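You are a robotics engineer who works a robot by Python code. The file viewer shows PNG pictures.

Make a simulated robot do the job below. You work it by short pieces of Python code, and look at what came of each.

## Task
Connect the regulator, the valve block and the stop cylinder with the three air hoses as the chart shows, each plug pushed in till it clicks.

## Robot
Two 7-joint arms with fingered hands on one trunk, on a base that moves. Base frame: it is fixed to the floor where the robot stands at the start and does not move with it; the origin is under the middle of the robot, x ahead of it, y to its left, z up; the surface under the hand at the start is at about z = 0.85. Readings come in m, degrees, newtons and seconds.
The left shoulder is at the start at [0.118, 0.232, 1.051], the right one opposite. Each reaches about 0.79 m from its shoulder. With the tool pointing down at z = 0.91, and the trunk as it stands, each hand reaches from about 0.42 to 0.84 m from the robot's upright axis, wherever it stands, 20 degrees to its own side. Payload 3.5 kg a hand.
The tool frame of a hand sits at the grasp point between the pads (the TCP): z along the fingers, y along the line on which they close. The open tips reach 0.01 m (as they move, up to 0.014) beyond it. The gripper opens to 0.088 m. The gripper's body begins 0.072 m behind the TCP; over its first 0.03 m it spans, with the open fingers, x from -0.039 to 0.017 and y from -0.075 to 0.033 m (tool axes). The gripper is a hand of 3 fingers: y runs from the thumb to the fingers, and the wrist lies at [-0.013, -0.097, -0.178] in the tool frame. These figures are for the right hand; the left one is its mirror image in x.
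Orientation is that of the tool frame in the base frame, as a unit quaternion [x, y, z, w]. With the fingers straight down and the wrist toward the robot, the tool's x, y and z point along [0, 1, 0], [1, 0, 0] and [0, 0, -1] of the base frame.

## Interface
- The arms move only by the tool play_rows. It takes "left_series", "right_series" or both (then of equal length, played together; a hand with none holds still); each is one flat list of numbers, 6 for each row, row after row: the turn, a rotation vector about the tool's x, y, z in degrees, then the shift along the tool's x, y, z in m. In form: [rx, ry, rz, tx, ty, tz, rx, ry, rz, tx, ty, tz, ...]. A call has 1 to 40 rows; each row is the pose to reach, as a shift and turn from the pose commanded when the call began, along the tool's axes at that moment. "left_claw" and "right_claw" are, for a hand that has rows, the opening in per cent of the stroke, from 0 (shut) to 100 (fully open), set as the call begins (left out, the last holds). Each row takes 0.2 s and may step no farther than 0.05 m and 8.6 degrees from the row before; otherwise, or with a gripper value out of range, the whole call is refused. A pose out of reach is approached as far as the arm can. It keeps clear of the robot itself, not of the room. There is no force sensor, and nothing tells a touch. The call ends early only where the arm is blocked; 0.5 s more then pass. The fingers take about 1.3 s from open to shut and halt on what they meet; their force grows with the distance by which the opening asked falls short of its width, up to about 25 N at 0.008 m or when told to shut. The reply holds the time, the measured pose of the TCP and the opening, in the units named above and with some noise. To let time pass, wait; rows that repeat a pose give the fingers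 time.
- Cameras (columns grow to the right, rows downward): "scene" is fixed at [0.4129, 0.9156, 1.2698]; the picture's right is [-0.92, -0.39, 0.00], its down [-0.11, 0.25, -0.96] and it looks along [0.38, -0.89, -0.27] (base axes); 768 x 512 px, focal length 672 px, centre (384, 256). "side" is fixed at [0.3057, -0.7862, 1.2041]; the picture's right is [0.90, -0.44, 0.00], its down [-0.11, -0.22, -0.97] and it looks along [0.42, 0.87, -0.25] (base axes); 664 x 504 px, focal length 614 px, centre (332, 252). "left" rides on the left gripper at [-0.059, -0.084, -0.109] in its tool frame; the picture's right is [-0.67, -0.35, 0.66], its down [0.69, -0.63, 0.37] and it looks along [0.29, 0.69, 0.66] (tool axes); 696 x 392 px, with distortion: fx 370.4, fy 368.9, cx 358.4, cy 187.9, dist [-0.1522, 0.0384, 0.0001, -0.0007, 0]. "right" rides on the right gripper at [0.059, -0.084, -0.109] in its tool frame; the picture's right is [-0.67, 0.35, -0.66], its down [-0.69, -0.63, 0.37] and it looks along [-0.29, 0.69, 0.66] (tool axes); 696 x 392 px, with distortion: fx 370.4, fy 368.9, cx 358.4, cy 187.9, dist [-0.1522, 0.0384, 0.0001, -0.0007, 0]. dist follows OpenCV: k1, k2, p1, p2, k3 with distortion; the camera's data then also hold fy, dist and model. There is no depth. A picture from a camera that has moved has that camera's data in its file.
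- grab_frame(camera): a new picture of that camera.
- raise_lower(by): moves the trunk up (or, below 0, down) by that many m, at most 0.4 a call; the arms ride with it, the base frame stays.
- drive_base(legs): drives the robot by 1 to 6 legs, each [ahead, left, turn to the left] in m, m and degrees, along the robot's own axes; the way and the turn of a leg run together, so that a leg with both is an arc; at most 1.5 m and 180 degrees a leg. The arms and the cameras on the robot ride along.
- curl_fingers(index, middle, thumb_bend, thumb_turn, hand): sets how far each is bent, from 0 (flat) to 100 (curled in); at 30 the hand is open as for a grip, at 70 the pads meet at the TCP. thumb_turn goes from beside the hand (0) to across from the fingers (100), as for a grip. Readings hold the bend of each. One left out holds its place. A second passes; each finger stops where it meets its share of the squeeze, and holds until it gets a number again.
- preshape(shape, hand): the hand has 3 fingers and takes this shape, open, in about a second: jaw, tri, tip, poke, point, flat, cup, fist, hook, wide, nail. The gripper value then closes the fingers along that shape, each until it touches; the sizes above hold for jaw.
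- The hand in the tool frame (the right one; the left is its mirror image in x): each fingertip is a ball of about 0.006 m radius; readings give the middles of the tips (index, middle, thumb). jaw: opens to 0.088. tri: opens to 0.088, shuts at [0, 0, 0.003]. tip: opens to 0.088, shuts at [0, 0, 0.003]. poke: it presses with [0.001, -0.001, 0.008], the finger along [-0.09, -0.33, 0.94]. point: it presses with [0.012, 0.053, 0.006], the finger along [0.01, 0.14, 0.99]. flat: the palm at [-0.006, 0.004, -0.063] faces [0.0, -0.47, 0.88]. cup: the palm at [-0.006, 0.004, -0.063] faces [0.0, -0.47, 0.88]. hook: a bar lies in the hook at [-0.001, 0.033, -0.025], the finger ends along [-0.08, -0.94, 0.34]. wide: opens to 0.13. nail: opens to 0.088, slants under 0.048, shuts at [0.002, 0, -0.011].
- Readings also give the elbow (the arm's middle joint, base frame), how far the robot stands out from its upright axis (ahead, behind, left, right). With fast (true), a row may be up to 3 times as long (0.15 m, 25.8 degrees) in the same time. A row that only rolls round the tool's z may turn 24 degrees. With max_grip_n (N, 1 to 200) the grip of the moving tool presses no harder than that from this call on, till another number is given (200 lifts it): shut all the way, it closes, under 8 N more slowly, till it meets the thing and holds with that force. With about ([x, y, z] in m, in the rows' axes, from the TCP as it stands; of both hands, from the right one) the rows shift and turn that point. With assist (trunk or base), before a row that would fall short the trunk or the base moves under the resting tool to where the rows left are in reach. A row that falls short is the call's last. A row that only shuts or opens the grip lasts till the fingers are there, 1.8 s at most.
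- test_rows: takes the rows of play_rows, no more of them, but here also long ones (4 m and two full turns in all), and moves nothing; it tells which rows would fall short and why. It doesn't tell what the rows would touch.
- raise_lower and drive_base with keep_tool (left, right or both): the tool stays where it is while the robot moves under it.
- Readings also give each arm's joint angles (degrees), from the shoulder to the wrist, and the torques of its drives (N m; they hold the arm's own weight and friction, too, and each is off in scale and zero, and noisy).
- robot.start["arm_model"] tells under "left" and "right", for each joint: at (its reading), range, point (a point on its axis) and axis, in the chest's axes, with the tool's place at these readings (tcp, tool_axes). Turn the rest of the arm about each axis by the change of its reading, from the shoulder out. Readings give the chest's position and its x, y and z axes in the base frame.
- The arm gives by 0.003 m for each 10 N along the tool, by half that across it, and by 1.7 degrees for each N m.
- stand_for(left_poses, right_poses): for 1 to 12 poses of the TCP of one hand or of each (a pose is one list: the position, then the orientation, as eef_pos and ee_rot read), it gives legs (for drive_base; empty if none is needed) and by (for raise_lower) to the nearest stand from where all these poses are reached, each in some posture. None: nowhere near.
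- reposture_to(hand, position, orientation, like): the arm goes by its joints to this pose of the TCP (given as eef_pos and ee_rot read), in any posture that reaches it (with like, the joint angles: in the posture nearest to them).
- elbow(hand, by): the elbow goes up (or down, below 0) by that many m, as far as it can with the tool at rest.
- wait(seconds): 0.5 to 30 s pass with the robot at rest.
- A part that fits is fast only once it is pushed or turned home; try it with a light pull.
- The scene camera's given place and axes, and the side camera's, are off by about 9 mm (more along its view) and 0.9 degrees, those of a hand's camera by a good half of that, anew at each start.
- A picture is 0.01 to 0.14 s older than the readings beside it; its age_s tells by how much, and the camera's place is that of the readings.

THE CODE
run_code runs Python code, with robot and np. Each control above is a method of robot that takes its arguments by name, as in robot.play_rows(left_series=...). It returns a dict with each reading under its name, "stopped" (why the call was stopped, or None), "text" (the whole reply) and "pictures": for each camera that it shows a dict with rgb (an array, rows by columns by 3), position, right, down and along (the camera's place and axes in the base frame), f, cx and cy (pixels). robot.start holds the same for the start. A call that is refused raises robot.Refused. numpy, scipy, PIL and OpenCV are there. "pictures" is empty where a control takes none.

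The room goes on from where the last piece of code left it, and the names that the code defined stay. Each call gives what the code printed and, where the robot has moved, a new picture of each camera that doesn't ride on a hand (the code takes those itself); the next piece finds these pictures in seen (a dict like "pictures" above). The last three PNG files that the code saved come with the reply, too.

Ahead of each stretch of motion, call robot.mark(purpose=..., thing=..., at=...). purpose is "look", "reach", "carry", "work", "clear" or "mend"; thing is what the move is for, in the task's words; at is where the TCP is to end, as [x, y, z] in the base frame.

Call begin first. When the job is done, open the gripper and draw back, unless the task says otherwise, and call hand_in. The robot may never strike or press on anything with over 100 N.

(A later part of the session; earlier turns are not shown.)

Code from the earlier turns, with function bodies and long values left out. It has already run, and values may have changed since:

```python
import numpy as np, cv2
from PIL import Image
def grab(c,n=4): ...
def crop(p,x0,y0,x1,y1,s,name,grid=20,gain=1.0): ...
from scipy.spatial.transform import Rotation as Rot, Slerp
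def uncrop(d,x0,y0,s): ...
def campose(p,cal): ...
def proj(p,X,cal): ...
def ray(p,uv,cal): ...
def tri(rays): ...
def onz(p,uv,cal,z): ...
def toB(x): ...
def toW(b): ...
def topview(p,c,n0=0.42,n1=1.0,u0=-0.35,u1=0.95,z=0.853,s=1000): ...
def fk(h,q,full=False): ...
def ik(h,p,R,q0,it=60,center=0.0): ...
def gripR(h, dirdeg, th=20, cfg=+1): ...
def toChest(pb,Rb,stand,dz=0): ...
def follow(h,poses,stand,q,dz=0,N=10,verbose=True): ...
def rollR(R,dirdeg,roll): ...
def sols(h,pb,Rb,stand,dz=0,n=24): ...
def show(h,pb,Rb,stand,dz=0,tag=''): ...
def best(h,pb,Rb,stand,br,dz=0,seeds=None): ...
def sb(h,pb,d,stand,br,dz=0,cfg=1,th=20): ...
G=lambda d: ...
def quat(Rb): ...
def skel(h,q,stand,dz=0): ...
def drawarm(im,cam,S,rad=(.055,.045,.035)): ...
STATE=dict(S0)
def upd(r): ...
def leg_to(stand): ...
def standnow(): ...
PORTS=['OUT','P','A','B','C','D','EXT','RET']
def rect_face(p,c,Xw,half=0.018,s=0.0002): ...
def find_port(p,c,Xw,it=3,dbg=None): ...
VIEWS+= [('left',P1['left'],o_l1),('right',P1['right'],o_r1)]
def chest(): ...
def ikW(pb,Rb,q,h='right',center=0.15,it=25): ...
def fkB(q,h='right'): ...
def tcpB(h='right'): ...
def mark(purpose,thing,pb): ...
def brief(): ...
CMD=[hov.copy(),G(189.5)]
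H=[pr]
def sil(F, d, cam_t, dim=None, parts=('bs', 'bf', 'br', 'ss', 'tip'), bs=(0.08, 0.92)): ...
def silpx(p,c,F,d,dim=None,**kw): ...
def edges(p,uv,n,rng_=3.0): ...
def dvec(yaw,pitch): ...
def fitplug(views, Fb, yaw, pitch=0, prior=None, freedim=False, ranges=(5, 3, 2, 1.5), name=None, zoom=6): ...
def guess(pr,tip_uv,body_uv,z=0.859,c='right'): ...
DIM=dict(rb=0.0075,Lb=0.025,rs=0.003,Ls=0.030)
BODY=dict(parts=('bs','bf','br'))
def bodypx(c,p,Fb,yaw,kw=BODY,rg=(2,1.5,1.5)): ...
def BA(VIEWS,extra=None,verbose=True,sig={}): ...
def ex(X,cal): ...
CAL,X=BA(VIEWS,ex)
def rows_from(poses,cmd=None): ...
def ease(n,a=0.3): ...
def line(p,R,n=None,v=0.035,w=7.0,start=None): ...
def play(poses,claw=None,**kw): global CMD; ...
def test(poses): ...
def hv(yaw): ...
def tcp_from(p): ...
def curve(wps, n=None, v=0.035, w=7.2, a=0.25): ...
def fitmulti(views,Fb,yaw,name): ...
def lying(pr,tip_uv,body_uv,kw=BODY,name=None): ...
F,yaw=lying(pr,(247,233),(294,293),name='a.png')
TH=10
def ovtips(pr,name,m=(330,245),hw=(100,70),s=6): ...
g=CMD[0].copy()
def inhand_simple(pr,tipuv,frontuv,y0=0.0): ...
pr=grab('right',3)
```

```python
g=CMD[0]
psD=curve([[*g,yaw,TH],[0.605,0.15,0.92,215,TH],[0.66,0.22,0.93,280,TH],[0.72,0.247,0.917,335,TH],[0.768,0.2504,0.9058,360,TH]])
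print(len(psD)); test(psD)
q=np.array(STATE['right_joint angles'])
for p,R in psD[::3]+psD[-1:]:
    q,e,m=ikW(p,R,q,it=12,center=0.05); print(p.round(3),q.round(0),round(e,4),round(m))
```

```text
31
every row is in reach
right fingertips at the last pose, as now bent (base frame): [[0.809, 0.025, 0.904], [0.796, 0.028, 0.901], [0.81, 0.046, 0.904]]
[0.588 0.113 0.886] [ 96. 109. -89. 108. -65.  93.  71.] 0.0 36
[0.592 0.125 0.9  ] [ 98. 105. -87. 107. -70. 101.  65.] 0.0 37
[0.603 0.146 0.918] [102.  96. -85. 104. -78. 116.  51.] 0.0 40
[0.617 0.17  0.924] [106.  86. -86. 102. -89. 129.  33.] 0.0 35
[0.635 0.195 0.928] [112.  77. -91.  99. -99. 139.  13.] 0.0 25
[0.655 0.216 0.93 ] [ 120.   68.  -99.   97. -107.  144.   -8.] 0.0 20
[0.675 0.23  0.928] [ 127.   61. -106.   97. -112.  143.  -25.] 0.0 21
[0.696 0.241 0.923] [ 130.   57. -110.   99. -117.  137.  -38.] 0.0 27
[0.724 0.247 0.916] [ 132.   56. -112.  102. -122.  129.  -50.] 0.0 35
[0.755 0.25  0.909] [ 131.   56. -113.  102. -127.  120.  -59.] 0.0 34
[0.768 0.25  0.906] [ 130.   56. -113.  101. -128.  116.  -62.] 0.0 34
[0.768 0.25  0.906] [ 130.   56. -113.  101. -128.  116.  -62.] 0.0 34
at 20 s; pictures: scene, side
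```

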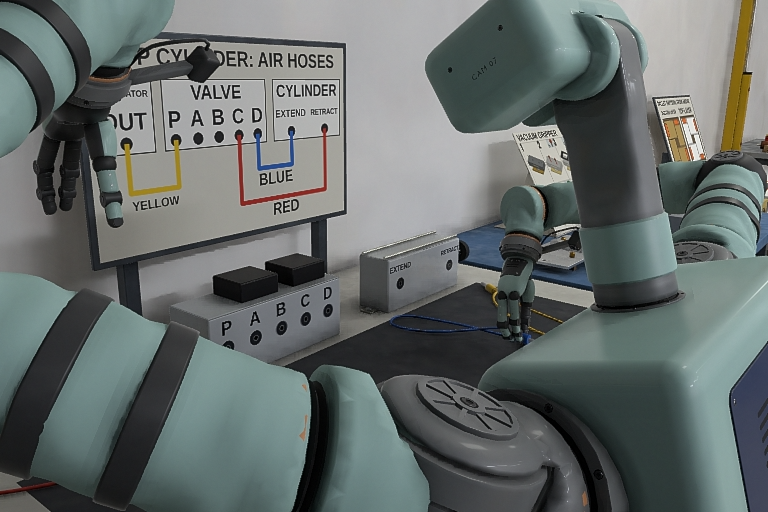

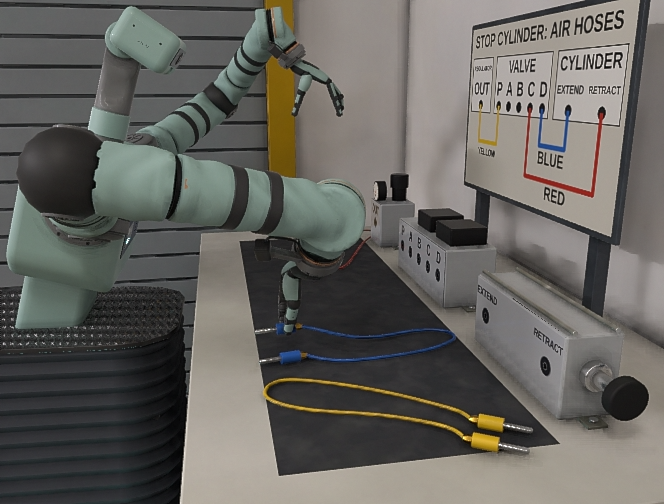

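```python
play(psD)
pr=grab('right',3); H.append(pr); print(tcp_from(pr)[0])
crop(pr,0,0,696,392,2,'a.png',grid=40,gain=1.3)
```

```text
t 26.7 stopped None tcp [0.7678 0.2485 0.9063] open 0.007 q [132.3, 56.1, -114.6, 102.5, -126.5, 114.4, -60.5] elbow [0.558 0.137 1.193] chest z 1.037
   tips [[0.0091, 0.0072, 0.0034], [-0.0082, 0.0124, 0.003], [0.0017, -0.0101, 0.0018]] torq [8.4, 2.25, 6.69, -1.95, -0.34, 0.09, 0.1] bend [68.0, 65.0, 66.0, 100.0]
   off cmd mm [-0.2 -1.9  0.5] deg [ 0.01 -0.19 -0.19]
[0.7662 0.2498 0.9056]
at 27 s; pictures: scene, side, a.png
```

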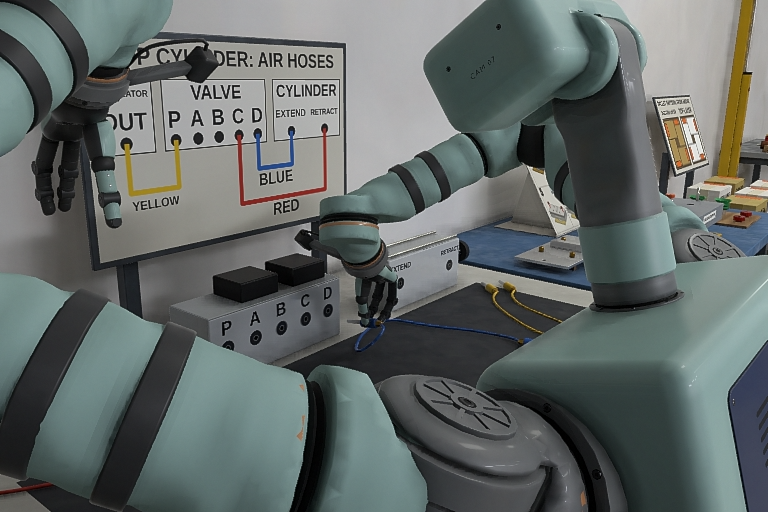

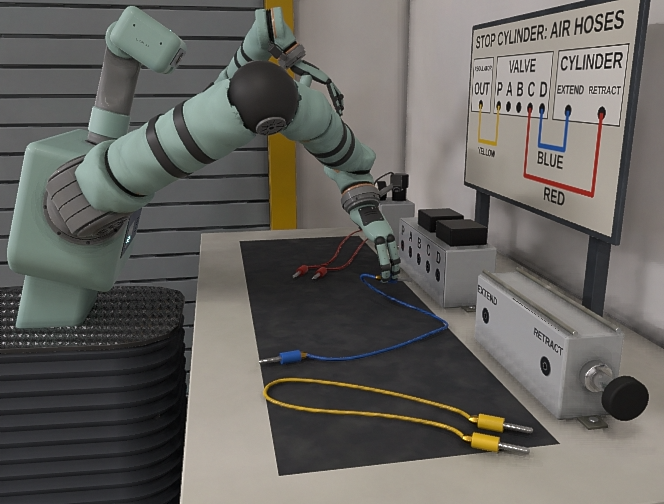

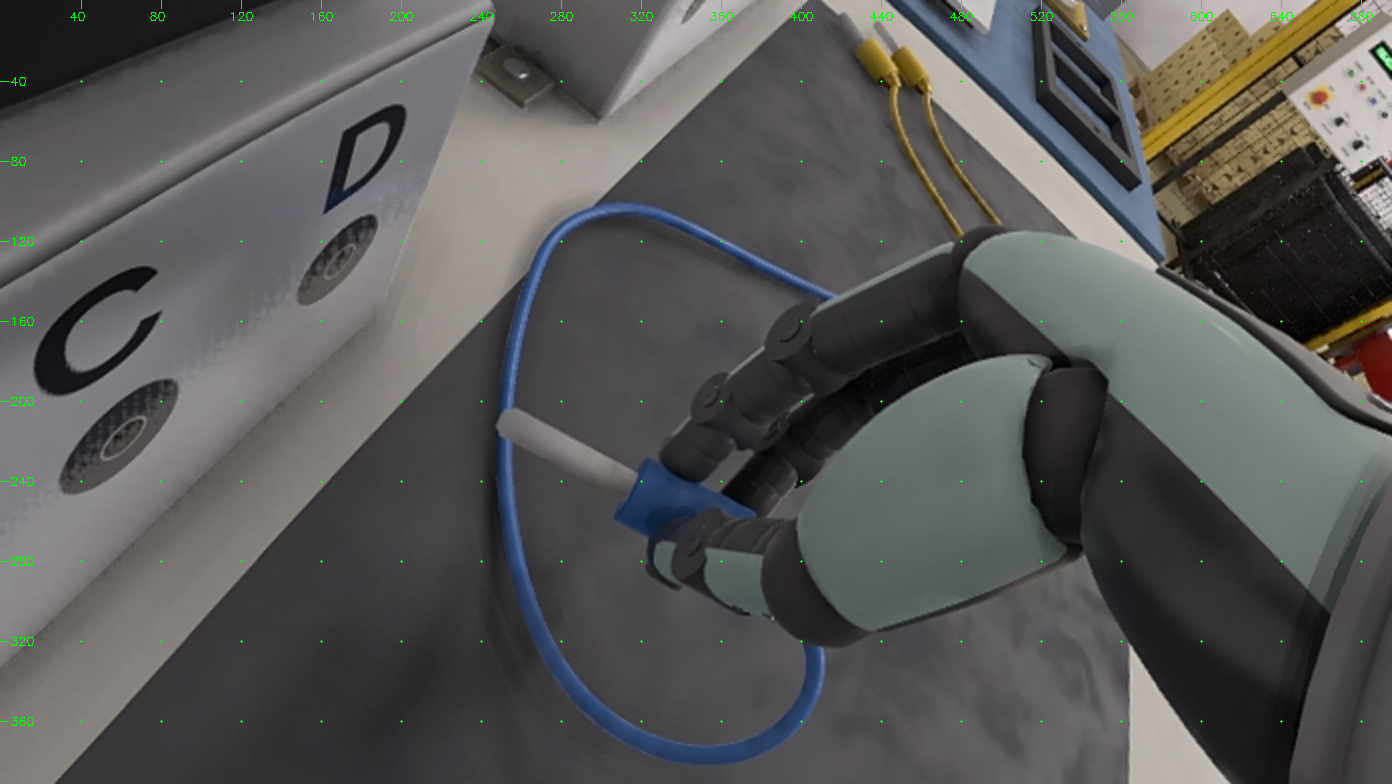

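```python
ps_=grab('scene',6); pd_=grab('side',6)
ovtips(pr,'a.png')
Image.fromarray(np.hstack([crop(ps_,315,285,405,360,9,None,grid=10,gain=1.5),crop(pd_,355,240,445,315,9,None,grid=10,gain=1.5)])).save('b.png')
crop(pr,0,80,220,260,6,'c.png',grid=10,gain=1.2)
```

```text
tips bench [[0.7757 0.2426 0.9038]
 [0.7586 0.2374 0.9012]
 [0.7682 0.2599 0.9042]]
at 27 s; pictures: a.png, b.png, c.png
```

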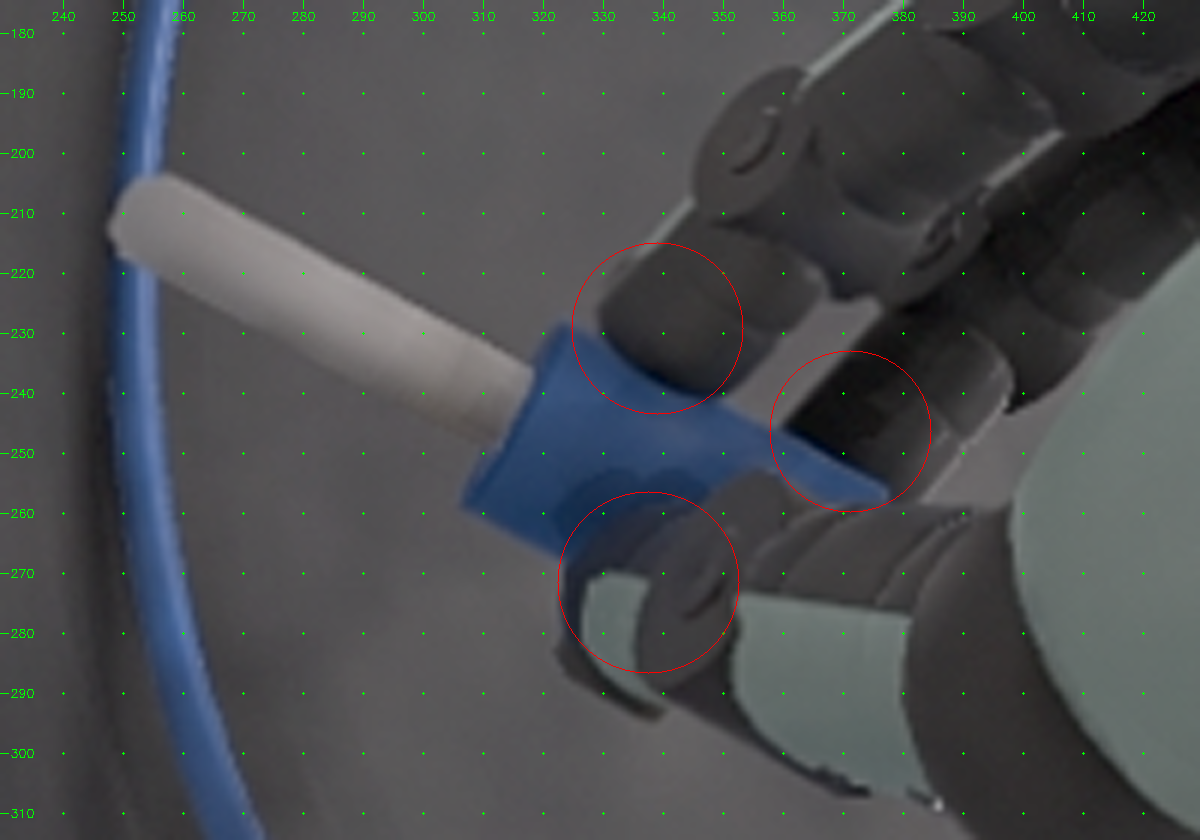

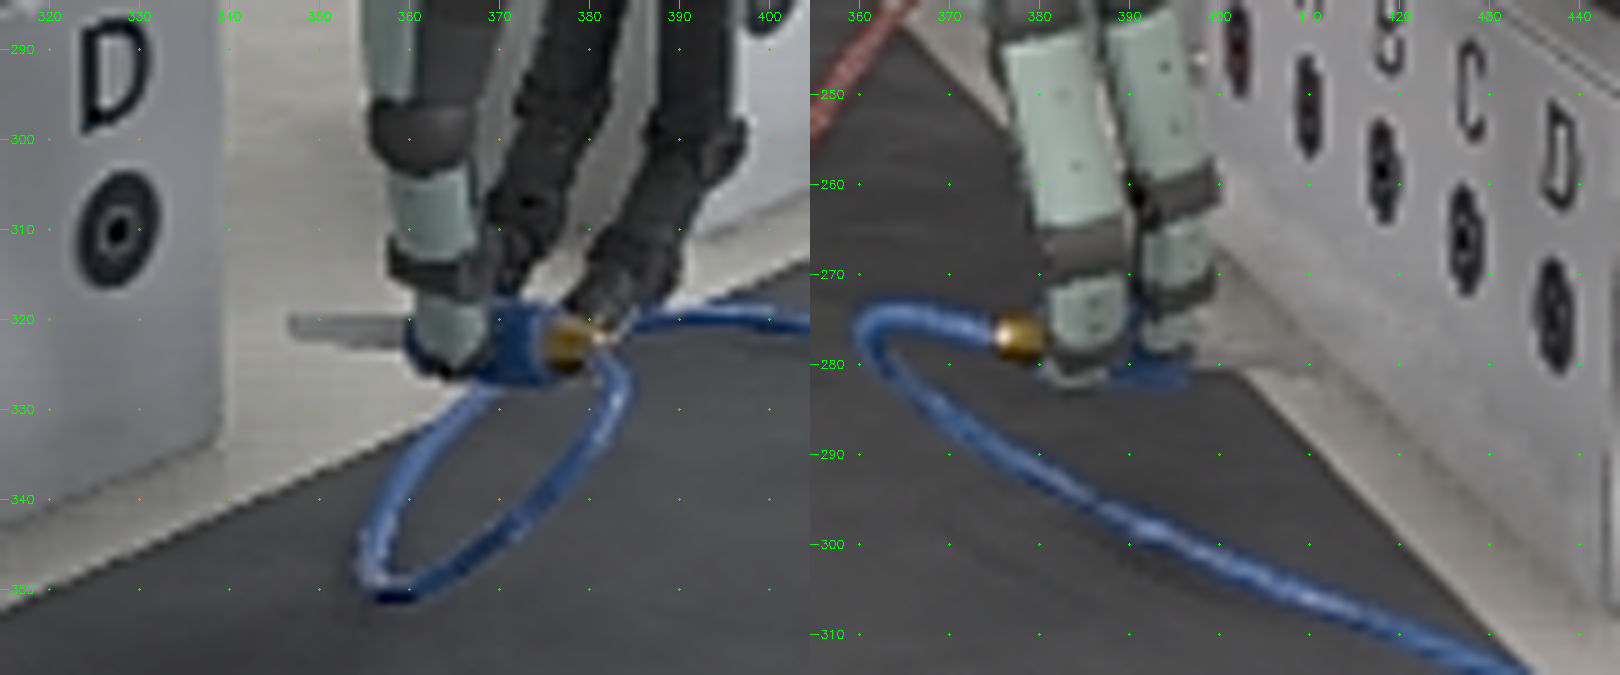

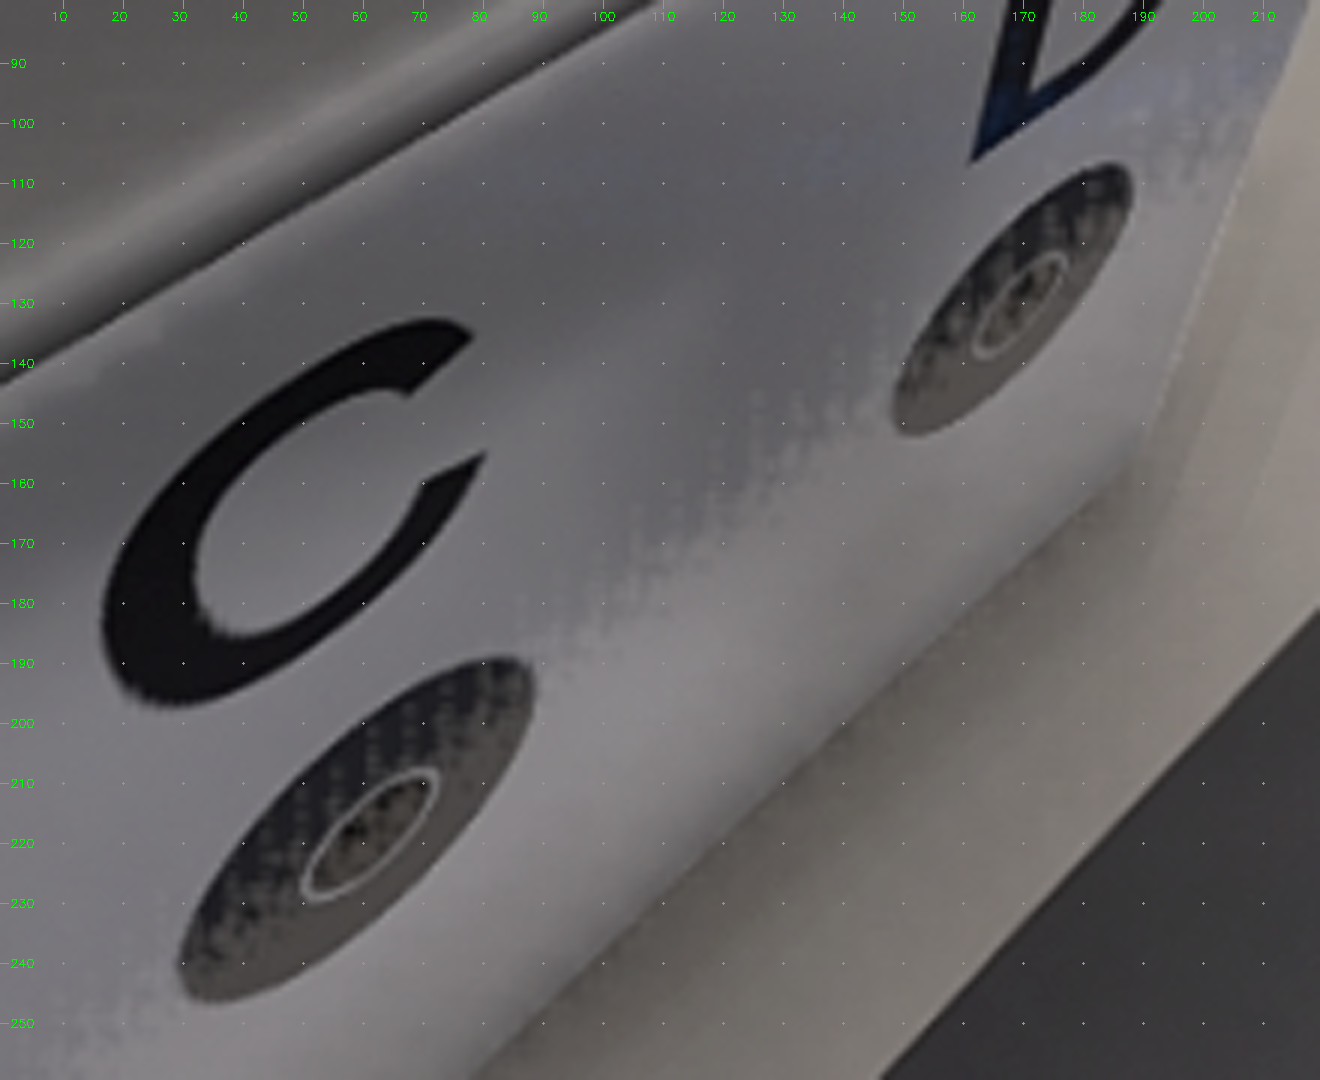

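```python
o=uncrop(dict(C=(370,834),D=(1020,306)),0,80,6); print(o,proj(pr,np.array([X['C'],X['D']]),CAL['right']))
VIEWS.append(('right',pr,o))
# b1/b2 moved since, so only old views keep them; add the close views of b2, which has not moved
for i in (2,):
    x=fitplug([('right',H[i],BODY)],[.5746,.0663,.8596],-169.6,prior=lambda x:[x[4]/1e-2])
    VIEWS.append(('right',H[i],{'b2':proj(H[i],toW(x[:3])-dvec(x[3],x[4])*DIM['Lb']/2,CAL['right'])}))
def ex(X,cal):
    z=np.array([X[k][2] for k in ['mFL','mFR','mNR','mNL']]); zp=np.array([X[k][2] for k in PORTS]); zb=np.array([X[k][2] for k in ['r1','r2','b1','b2','y1','y2']])
    pp=np.array([X[k][:2] for k in PORTS]); pp=pp-pp.mean(0); nv=np.linalg.svd(pp)[2][1]; nv=nv*np.sign(nv[0])
    # fingertips as the hand camera shows them (index and middle of the first close view)
    return np.r_[(z-np.mean(z))/3e-4,(zp-np.mean(zp))/1e-4,(zb-np.mean(zb))/4e-4,pp@nv/1e-4,(np.mean(z)-0.8505)/7e-4]
CAL,X=BA(VIEWS,ex)
for k in PORTS+['b2','mFL']: print(k,toB(X[k]))
def axisfit(pr,x0,pts,name=None,kw=dict(parts=('bf','ss','tip')),extra=None,w=0.5):
    # pts: (cam, picture, distance along the axis from the body's front face, pixel)
    def prior(x):
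        F=toW(x[:3]); d=dvec(x[3],x[4]); r=[(proj(p,F+d*s,CAL[c])-np.array(uv))/w*3 for c,p,s,uv in pts]
        if extra: r.append(np.atleast_1d(extra(x)))
        return np.concatenate(r) if r else []
    x=fitplug([('right',pr,kw)],x0[:3],x0[3],x0[4],prior=prior,name=name,ranges=(3,2,1.5))
    F=toW(x[:3]); d=dvec(x[3],x[4])
    print('front',x[:3],'yaw,pitch',np.degrees(x[3:5]).round(1),'tip',toB(F+d*DIM['Ls']),'pt res',[(proj(p,F+d*s,CAL[c])-np.array(uv)).round(1) for c,p,s,uv in pts])
    return x
tipc=tri([ray(pr,(255.2,211.3),CAL['right']),ray(ps_,(347.8,320.5),CAL['scene'])]); print('tip ball',toB(tipc))
fer=tri([ray(pd_,(374.5,276.3),CAL['side']),ray(ps_,(381.5,322),CAL['scene'])]); print('ferrule end',toB(fer),np.linalg.norm(fer-tipc))
d=toB(tipc-fer); d/=np.linalg.norm(d); print(np.degrees(np.arctan2(d[1],d[0])),np.degrees(np.arcsin(d[2])))
x=axisfit(pr,np.r_[toB(tipc)-d*.027,np.degrees(np.arctan2(d[1],d[0])),np.degrees(np.arcsin(d[2]))],[('scene',ps_,0.027,(347.8,320.5)),('scene',ps_,-0.0255,(376.3,322.5)),('side',pd_,-0.036,(374.5,276.3))],name='a.png')
```

```text
{'C': array([ 61.1667, 218.5   ]), 'D': array([169.5, 130.5])} [[ 58.7507 205.917 ]
 [167.8469 120.4105]]
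scene [ 0.3495 -0.0264 -0.6663] [0.004  0.0026 0.0062]
side [-0.8111 -0.0291 -0.0638] [ 0.001  -0.0002 -0.0018]
left [-0.1268  0.0266  0.2682] [-0.0014  0.0038 -0.004 ]
right [-0.0273 -0.253  -0.3777] [-0.0006  0.0002 -0.0014]
0 scene rms 0.33 {} 
1 side rms 0.34 {} 
2 left rms 0.34 {} (array([ 0.01, -0.02, -0.03]), array([-0.1, -0. , -0. ]))
3 right rms 0.36 {} (array([-0.04, -0.04,  0.  ]), array([-0. ,  0.3, -0.1]))
4 left rms 0.08 {} (array([-0.02,  0.02,  0.04]), array([ 0.1,  0.1, -0. ]))
5 right rms 0.11 {} (array([ 0.  , -0.07, -0.06]), array([-0.2,  0.1,  0.1]))
6 right rms 0.19 {} (array([0.02, 0.1 , 0.05]), array([ 0.2, -0.3,  0. ]))
7 right rms 0.06 {} (array([ 0.03, -0.01,  0.  ]), array([-0.1, -0.2,  0. ]))
8 right rms 0.15 {} (array([-0.01,  0.01, -0.01]), array([ 0.1,  0.1, -0. ]))
OUT [0.8526 0.6662 0.9006]
P [0.8533 0.4519 0.9007]
A [0.8535 0.4018 0.9006]
B [0.8536 0.3519 0.9006]
C [0.8538 0.3019 0.9006]
D [0.8539 0.2517 0.9006]
EXT [0.8546 0.0617 0.9006]
RET [ 0.8551 -0.098   0.9006]
b2 [0.5865 0.0693 0.8584]
mFL [0.8325 0.7452 0.8506]
tip ball [0.8086 0.2542 0.895 ]
ferrule end [0.7459 0.2484 0.9054] 0.06376288339103049
5.221866069573061 -9.422062305491215
front [0.7815 0.2517 0.8996] yaw,pitch [ 5.3 -7.9] tip [0.8111 0.2545 0.8955] pt res [array([ 0.4, -0.7]), array([-0.3, -0.1]), array([0.3, 0.1])]
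at 27 s; pictures: a.png
```

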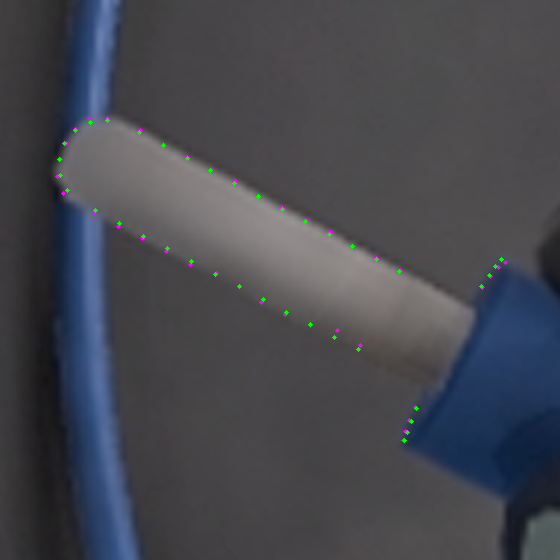

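```python
def port_axis():
    pp=np.array([toB(X[k]) for k in PORTS]); s=np.polyfit(pp[:,1],pp[:,0],1)[0]; a=np.array([1,-s,0]); return a/np.linalg.norm(a)
def align_target(x,port,stand,ref=None,frac=1.0):
    # x: plug pose (bench) at the present command; gives the command that puts the tip 'stand' before the port, on its axis
    a=port_axis(); d=toB(dvec(x[3],x[4])); tip=x[:3]+d*DIM['Ls']
    ax=np.cross(d,a); Q=Rot.from_rotvec(frac*ax/np.linalg.norm(ax)*np.arcsin(np.linalg.norm(ax))).as_matrix()
    p0,R0=CMD; want=(port if ref is None else ref)-a*stand
    return want-Q@(tip-p0),Q@R0
pT,RT=align_target(x,toB(X['D']),0.008); print(pT,RT)
play(line(pT,RT,n=6))
def look3(name='b.png',port='D',hw=40):
    global pr,ps_,pd_
    pr=grab('right',3); ps_=grab('scene',6); pd_=grab('side',6); H.append(pr)
    T=[]; ctr=toW(toB(X[port])-[0.025,0,0])
    for c,p in(('scene',ps_),('side',pd_)):
        m=proj(p,ctr,CAL[c]).astype(int); T.append(crop(p,max(0,m[0]-hw),m[1]-hw*3//4,max(0,m[0]-hw)+2*hw,m[1]+hw*3//4,400//hw,None,grid=10,gain=1.5))
    Image.fromarray(np.hstack(T)).save(name)
    crop(pr,190,140,410,310,6,'a.png',grid=10,gain=1.4); print('tcp by camera',tcp_from(pr)[0],'port px',proj(pr,X[port],CAL['right']))
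look3()
```

```text
[0.8017 0.2515 0.9048] [[ 0.9478 -0.0888  0.3063]
 [-0.0865 -0.996  -0.021 ]
 [ 0.3069 -0.0066 -0.9517]]
t 28.4 stopped None tcp [0.8006 0.252  0.9051] open 0.0056 q [130.1, 53.1, -114.0, 97.0, -129.8, 113.0, -53.3] elbow [0.571 0.149 1.184] chest z 1.037
   tips [[0.0062, 0.0065, 0.0021], [-0.0091, 0.0012, -0.0019], [0.0012, 0.0032, -0.0021]] torq [8.91, 1.77, 6.58, -2.44, -0.28, -0.03, 0.08] bend [70.0, 73.0, 70.0, 100.0]
   off cmd mm [-1.1  0.4  0.3] deg [-0.03 -0.06 -0.11]
tcp by camera [0.8014 0.2523 0.9051] port px [236.1154 198.281 ]
at 29 s; pictures: scene, side, b.png, a.png
```

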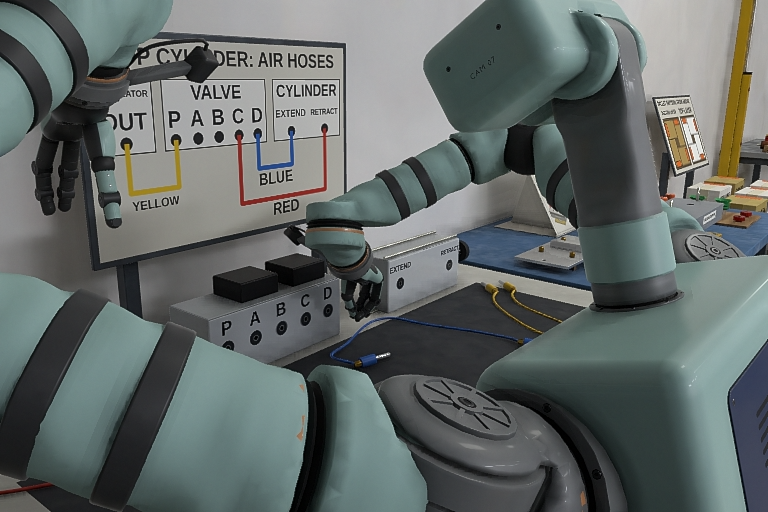

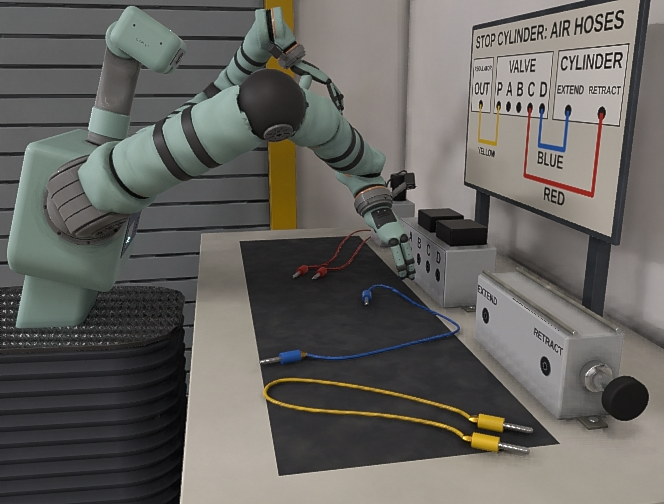

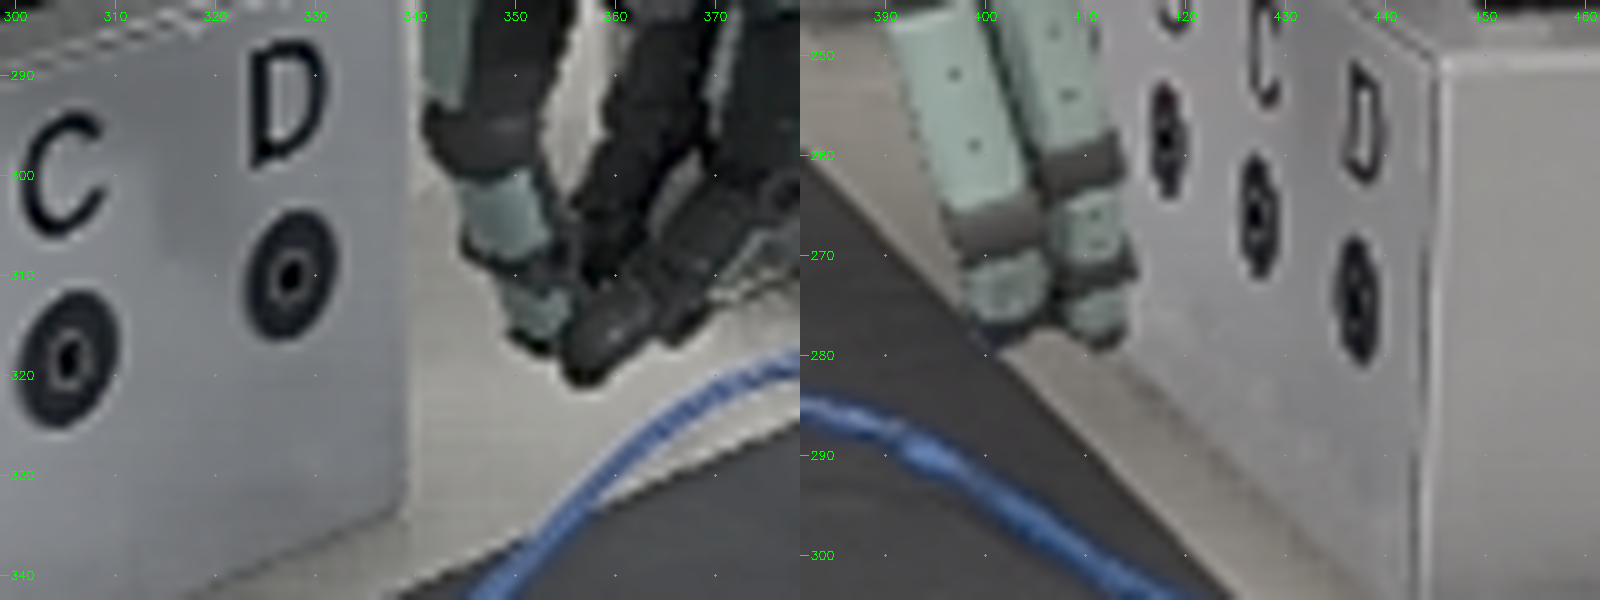

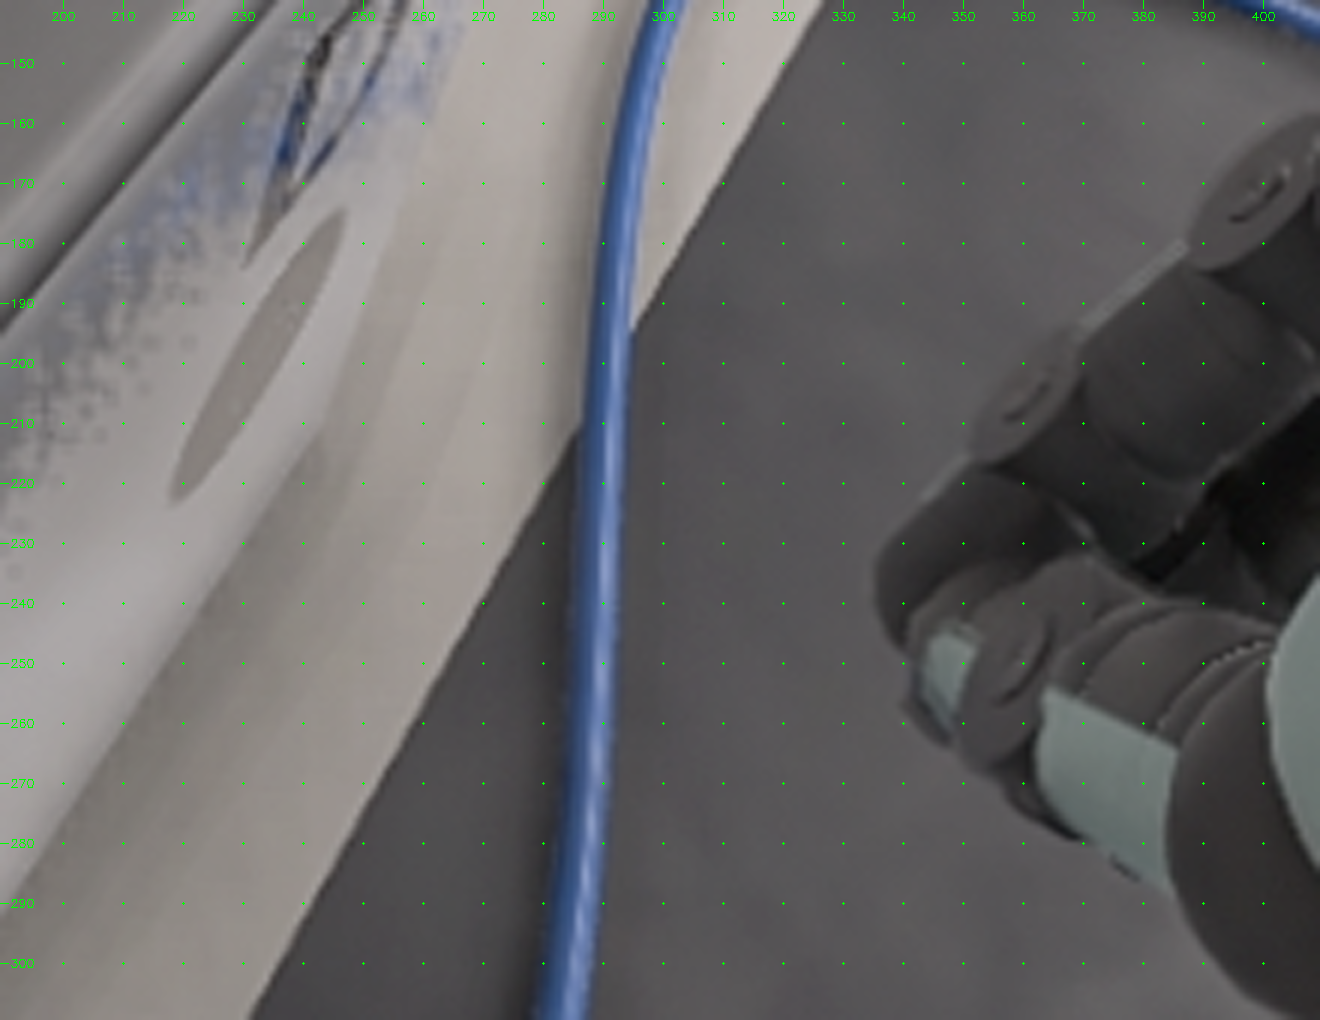

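```python
Image.fromarray(np.hstack([crop(ps_,320,330,410,390,9,None,grid=10,gain=1.5),crop(pd_,330,265,420,325,9,None,grid=10,gain=1.5)])).save('b.png')
crop(pr,0,0,696,392,2,'a.png',grid=40,gain=1.3)
Image.fromarray(np.vstack([topview(ps_,'scene',n0=.5,n1=.9,u0=-.1,u1=.5,s=1900),topview(pd_,'side',n0=.5,n1=.9,u0=-.1,u1=.5,s=1900)])).save('c.png')
```

```text
at 29 s; pictures: b.png, a.png, c.png
```

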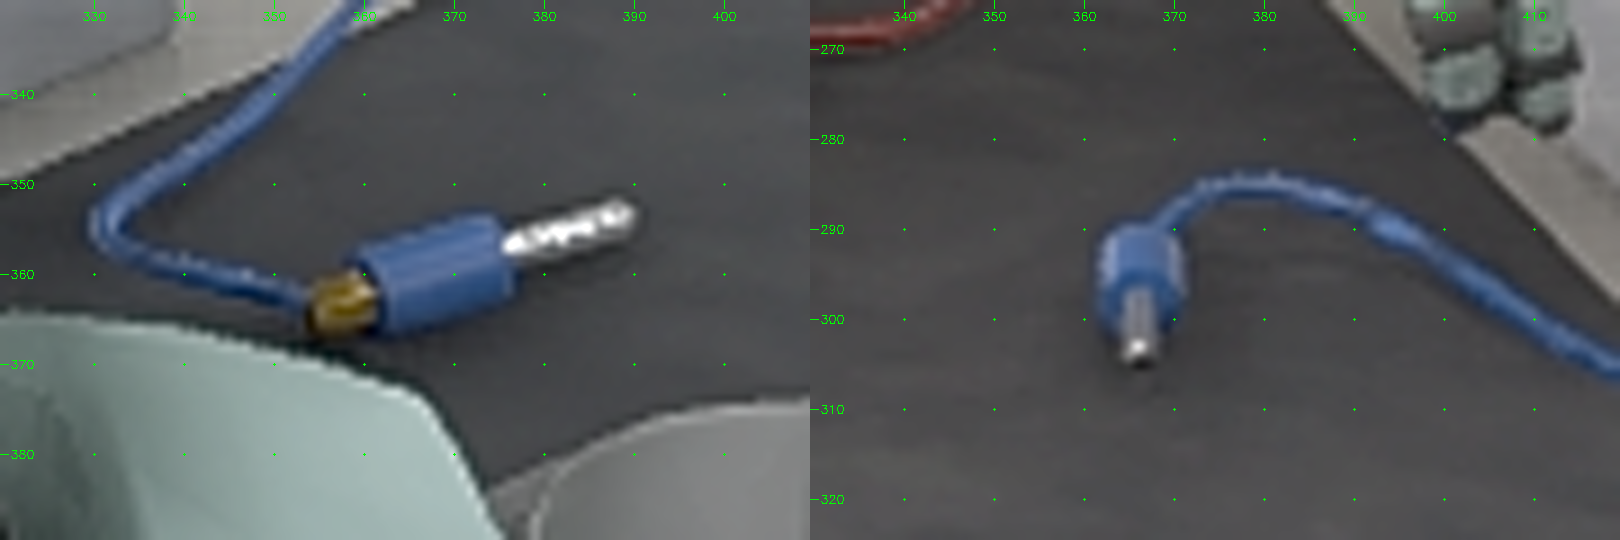

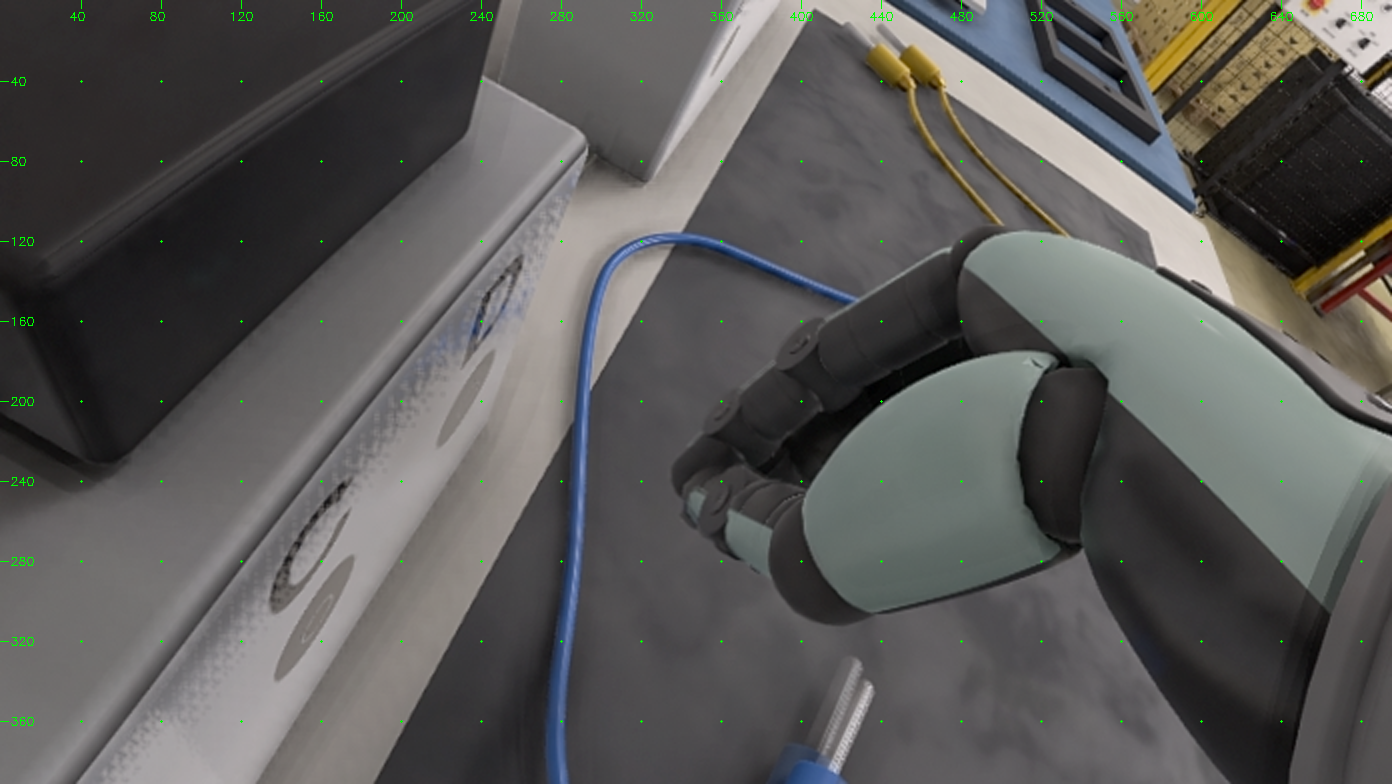

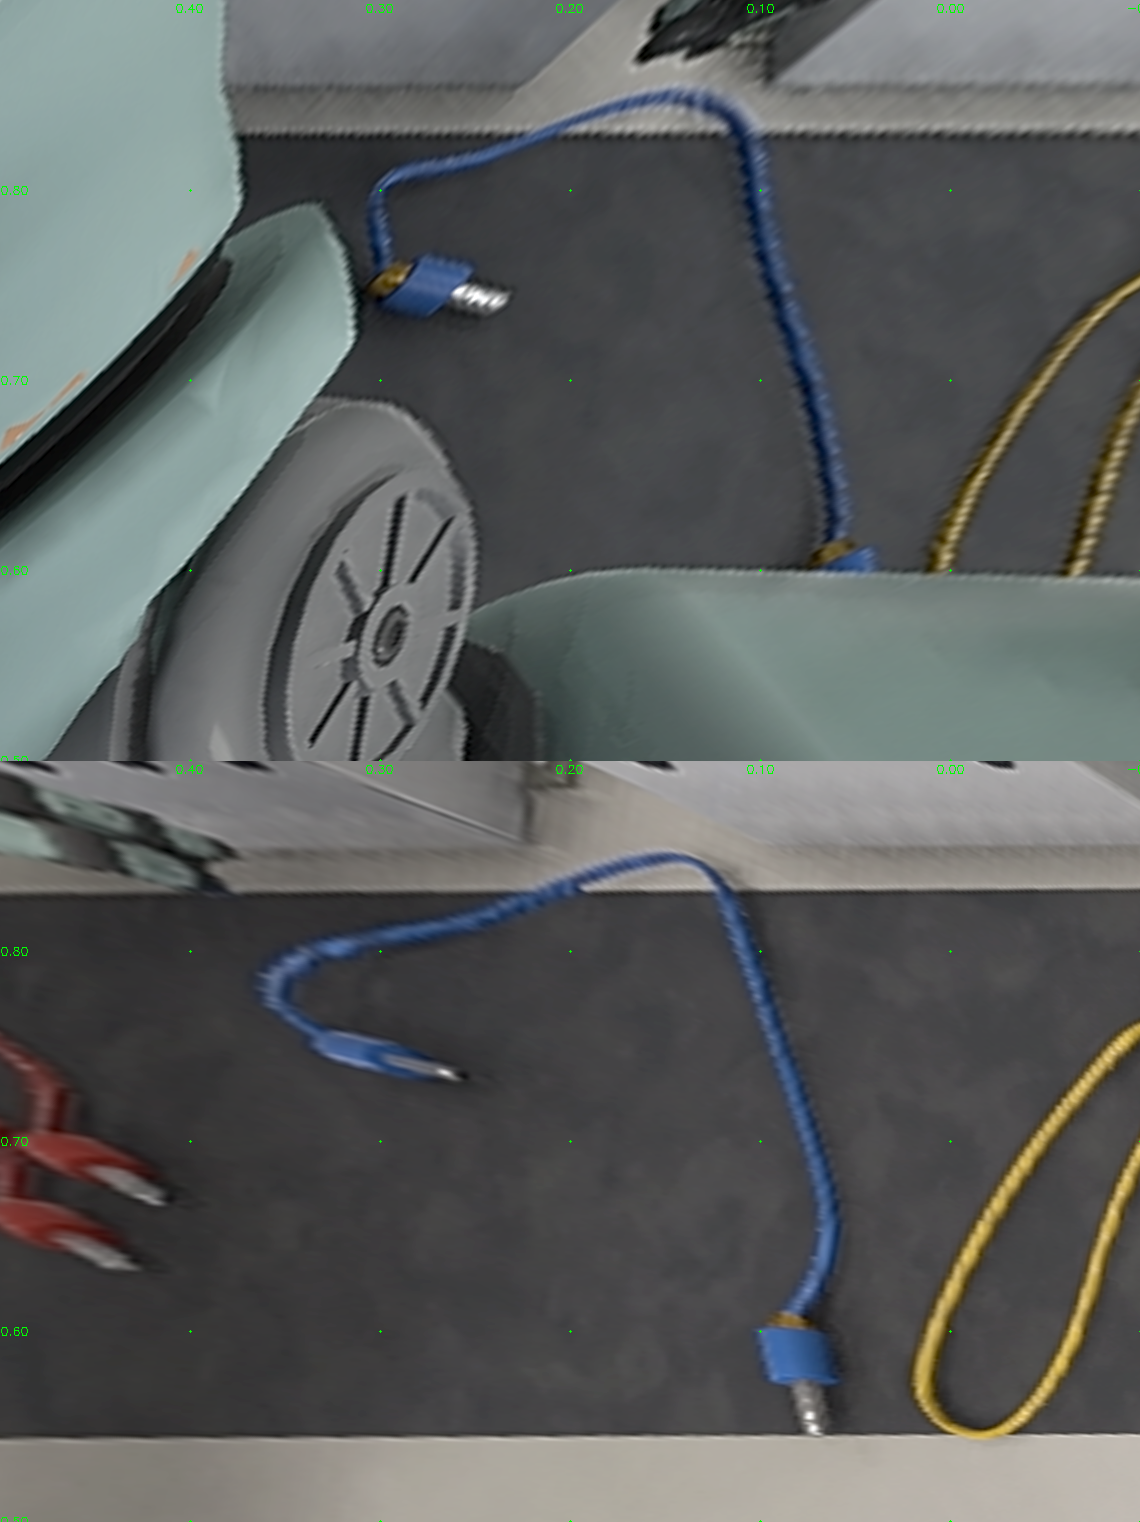

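```python
pr=grab('right',2); ps_=grab('scene',4); pd_=grab('side',4)
Image.fromarray(np.hstack([crop(ps_,320,330,410,390,9,None,grid=10,gain=1.5),crop(pd_,330,265,420,325,9,None,grid=10,gain=1.5)])).save('b.png')
crop(pr,340,300,480,392,6,'a.png',grid=10,gain=1.3)
bc=toB(tri([ray(ps_,(367.8,360),CAL['scene']),ray(pd_,(366.2,294.7),CAL['side'])])); tc=toB(tri([ray(ps_,(388,353.3),CAL['scene']),ray(pd_,(366,303),CAL['side'])]))
print(bc,tc,np.linalg.norm(tc-bc),np.degrees(np.arctan2(*(tc-bc)[1::-1])))
print(toB(onz(ps_,(367.8,360),CAL['scene'],.858)),toB(onz(pd_,(366.2,294.7),CAL['side'],.858)))
```

```text
[0.7411 0.287  0.8596] [0.7324 0.2494 0.8594] 0.03861431803898815 -103.05804166192912
[0.7421 0.2851 0.858 ] [0.7431 0.2932 0.858 ]
at 29 s; pictures: b.png, a.png
```

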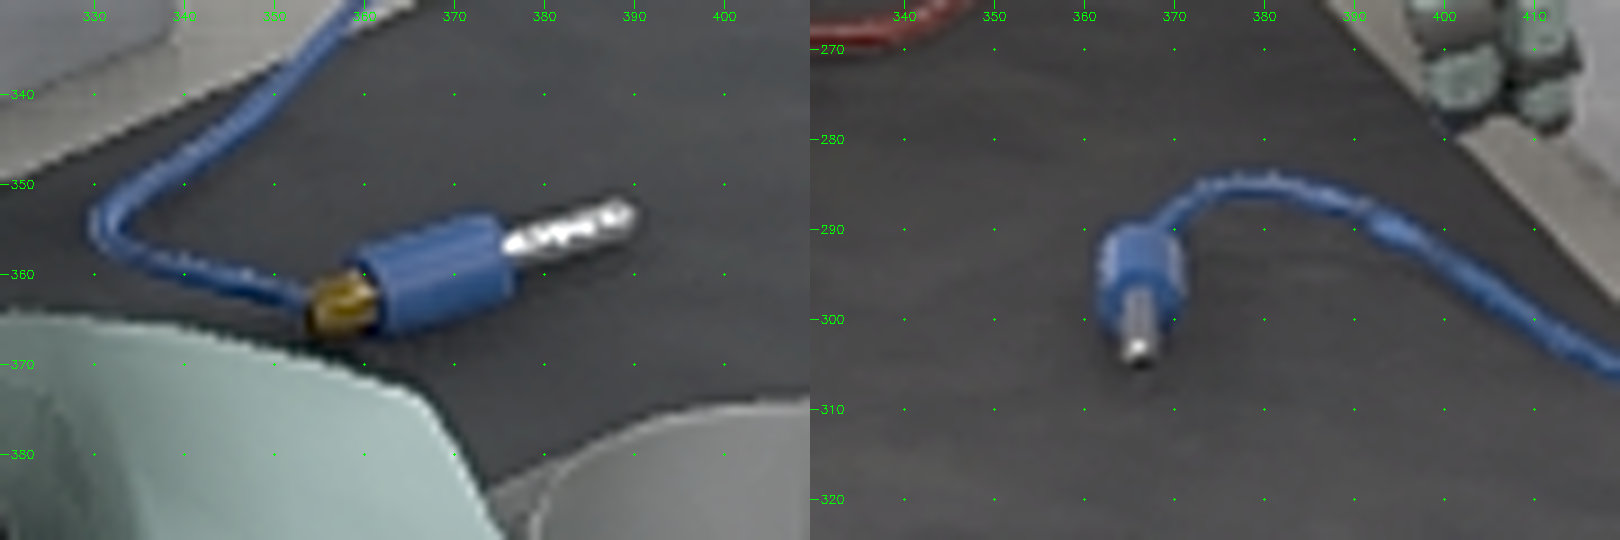

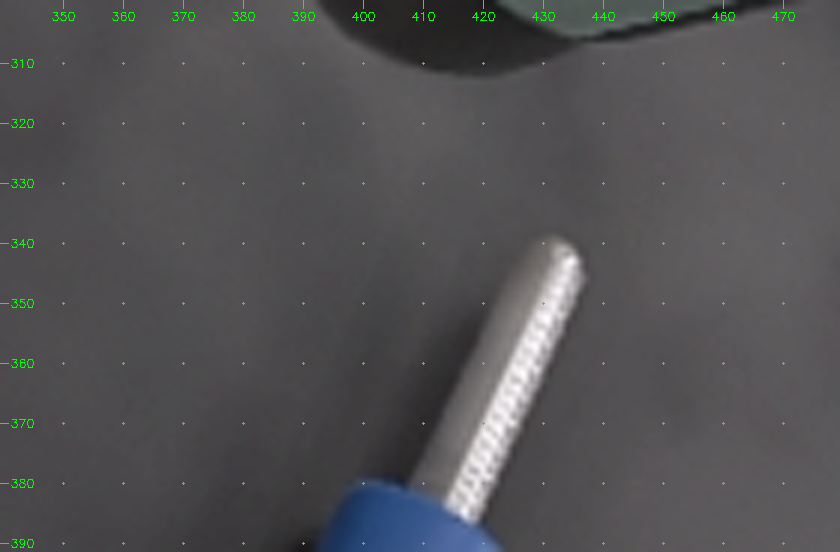

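```python
def grab(c,n=3):
    # wait for the picture to be that of a room at rest, then average
    last=None
    for i in range(8):
        p=robot.grab_frame(camera=c)['pictures'][c]; a=cv2.GaussianBlur(p['rgb'].astype(np.float32),(5,5),1.2)
        if last is not None and np.abs(a-last[0]).max()<9 and np.allclose(p['position'],last[1],atol=1e-5): break
        last=(a,p['position'])
    ims=[p['rgb'].astype(float)]
    for i in range(n-1):
        p=robot.grab_frame(camera=c)['pictures'][c]; ims.append(p['rgb'].astype(float))
    p=dict(p); p['rgb']=np.mean(ims,0).round().astype(np.uint8); return p
ZP=0.858
t2=toB(onz(pr,(431,345),CAL['right'],ZP)); print(t2,np.degrees(np.arctan2(*(t2-bc)[1::-1])))
yaw=257; TH=3
F=t2-hv(yaw)*0.027; gp=F-hv(yaw)*0.0125; gp[2]=0.859; print(gp)
def cur_wp():
    p,R=CMD; z=R[:,2]; d=R[:,0]; return [*p,np.degrees(np.arctan2(d[1],d[0]))%360,np.degrees(np.arcsin(d[2]))]
w0=cur_wp(); print(w0)
ps=curve([w0,[0.765,0.262,0.915,325,12],[gp[0],gp[1],0.905,275,5],[gp[0],gp[1],0.885,yaw,TH]])
print(len(ps)); test(ps)
q=np.array(STATE['right_joint angles'])
for p,R in ps[::3]+ps[-1:]+[(gp,ps[-1][1])]:
    q,e,m=ikW(p,R,q,it=12,center=0.05); print(p.round(3),q.round(0),round(e,4),round(m))
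```

```text
[0.732  0.2491 0.858 ] -103.43061121525093
[0.7409 0.2876 0.859 ]
[np.float64(0.8016957695380387), np.float64(0.25154386917825505), np.float64(0.9048447409078579), np.float64(354.7843465921472), np.float64(17.875224631719945)]
17
every row is in reach
right fingertips at the last pose, as now bent (base frame): [[0.782, 0.078, 0.881], [0.791, 0.089, 0.883], [0.793, 0.077, 0.884]]
[0.8   0.252 0.906] [ 130.   52. -114.   95. -129.  114.  -54.] 0.0 33
[0.778 0.257 0.913] [ 131.   48. -115.   89. -123.  124.  -51.] 0.0 32
[0.759 0.266 0.915] [ 129.   45. -115.   80. -115.  135.  -46.] 0.0 29
[0.746 0.28  0.911] [ 126.   44. -112.   72. -108.  142.  -36.] 0.0 22
[0.741 0.288 0.905] [ 119.   47. -105.   68. -101.  142.  -19.] 0.0 22
[0.741 0.288 0.887] [112.  50. -96.  67. -96. 135.   0.] 0.0 29
[0.741 0.288 0.885] [112.  51. -95.  68. -95. 134.   2.] 0.0 30
[0.741 0.288 0.859] [109.  50. -95.  68. -94. 131.   4.] 0.0 33
at 29 s; pictures: scene, side
```

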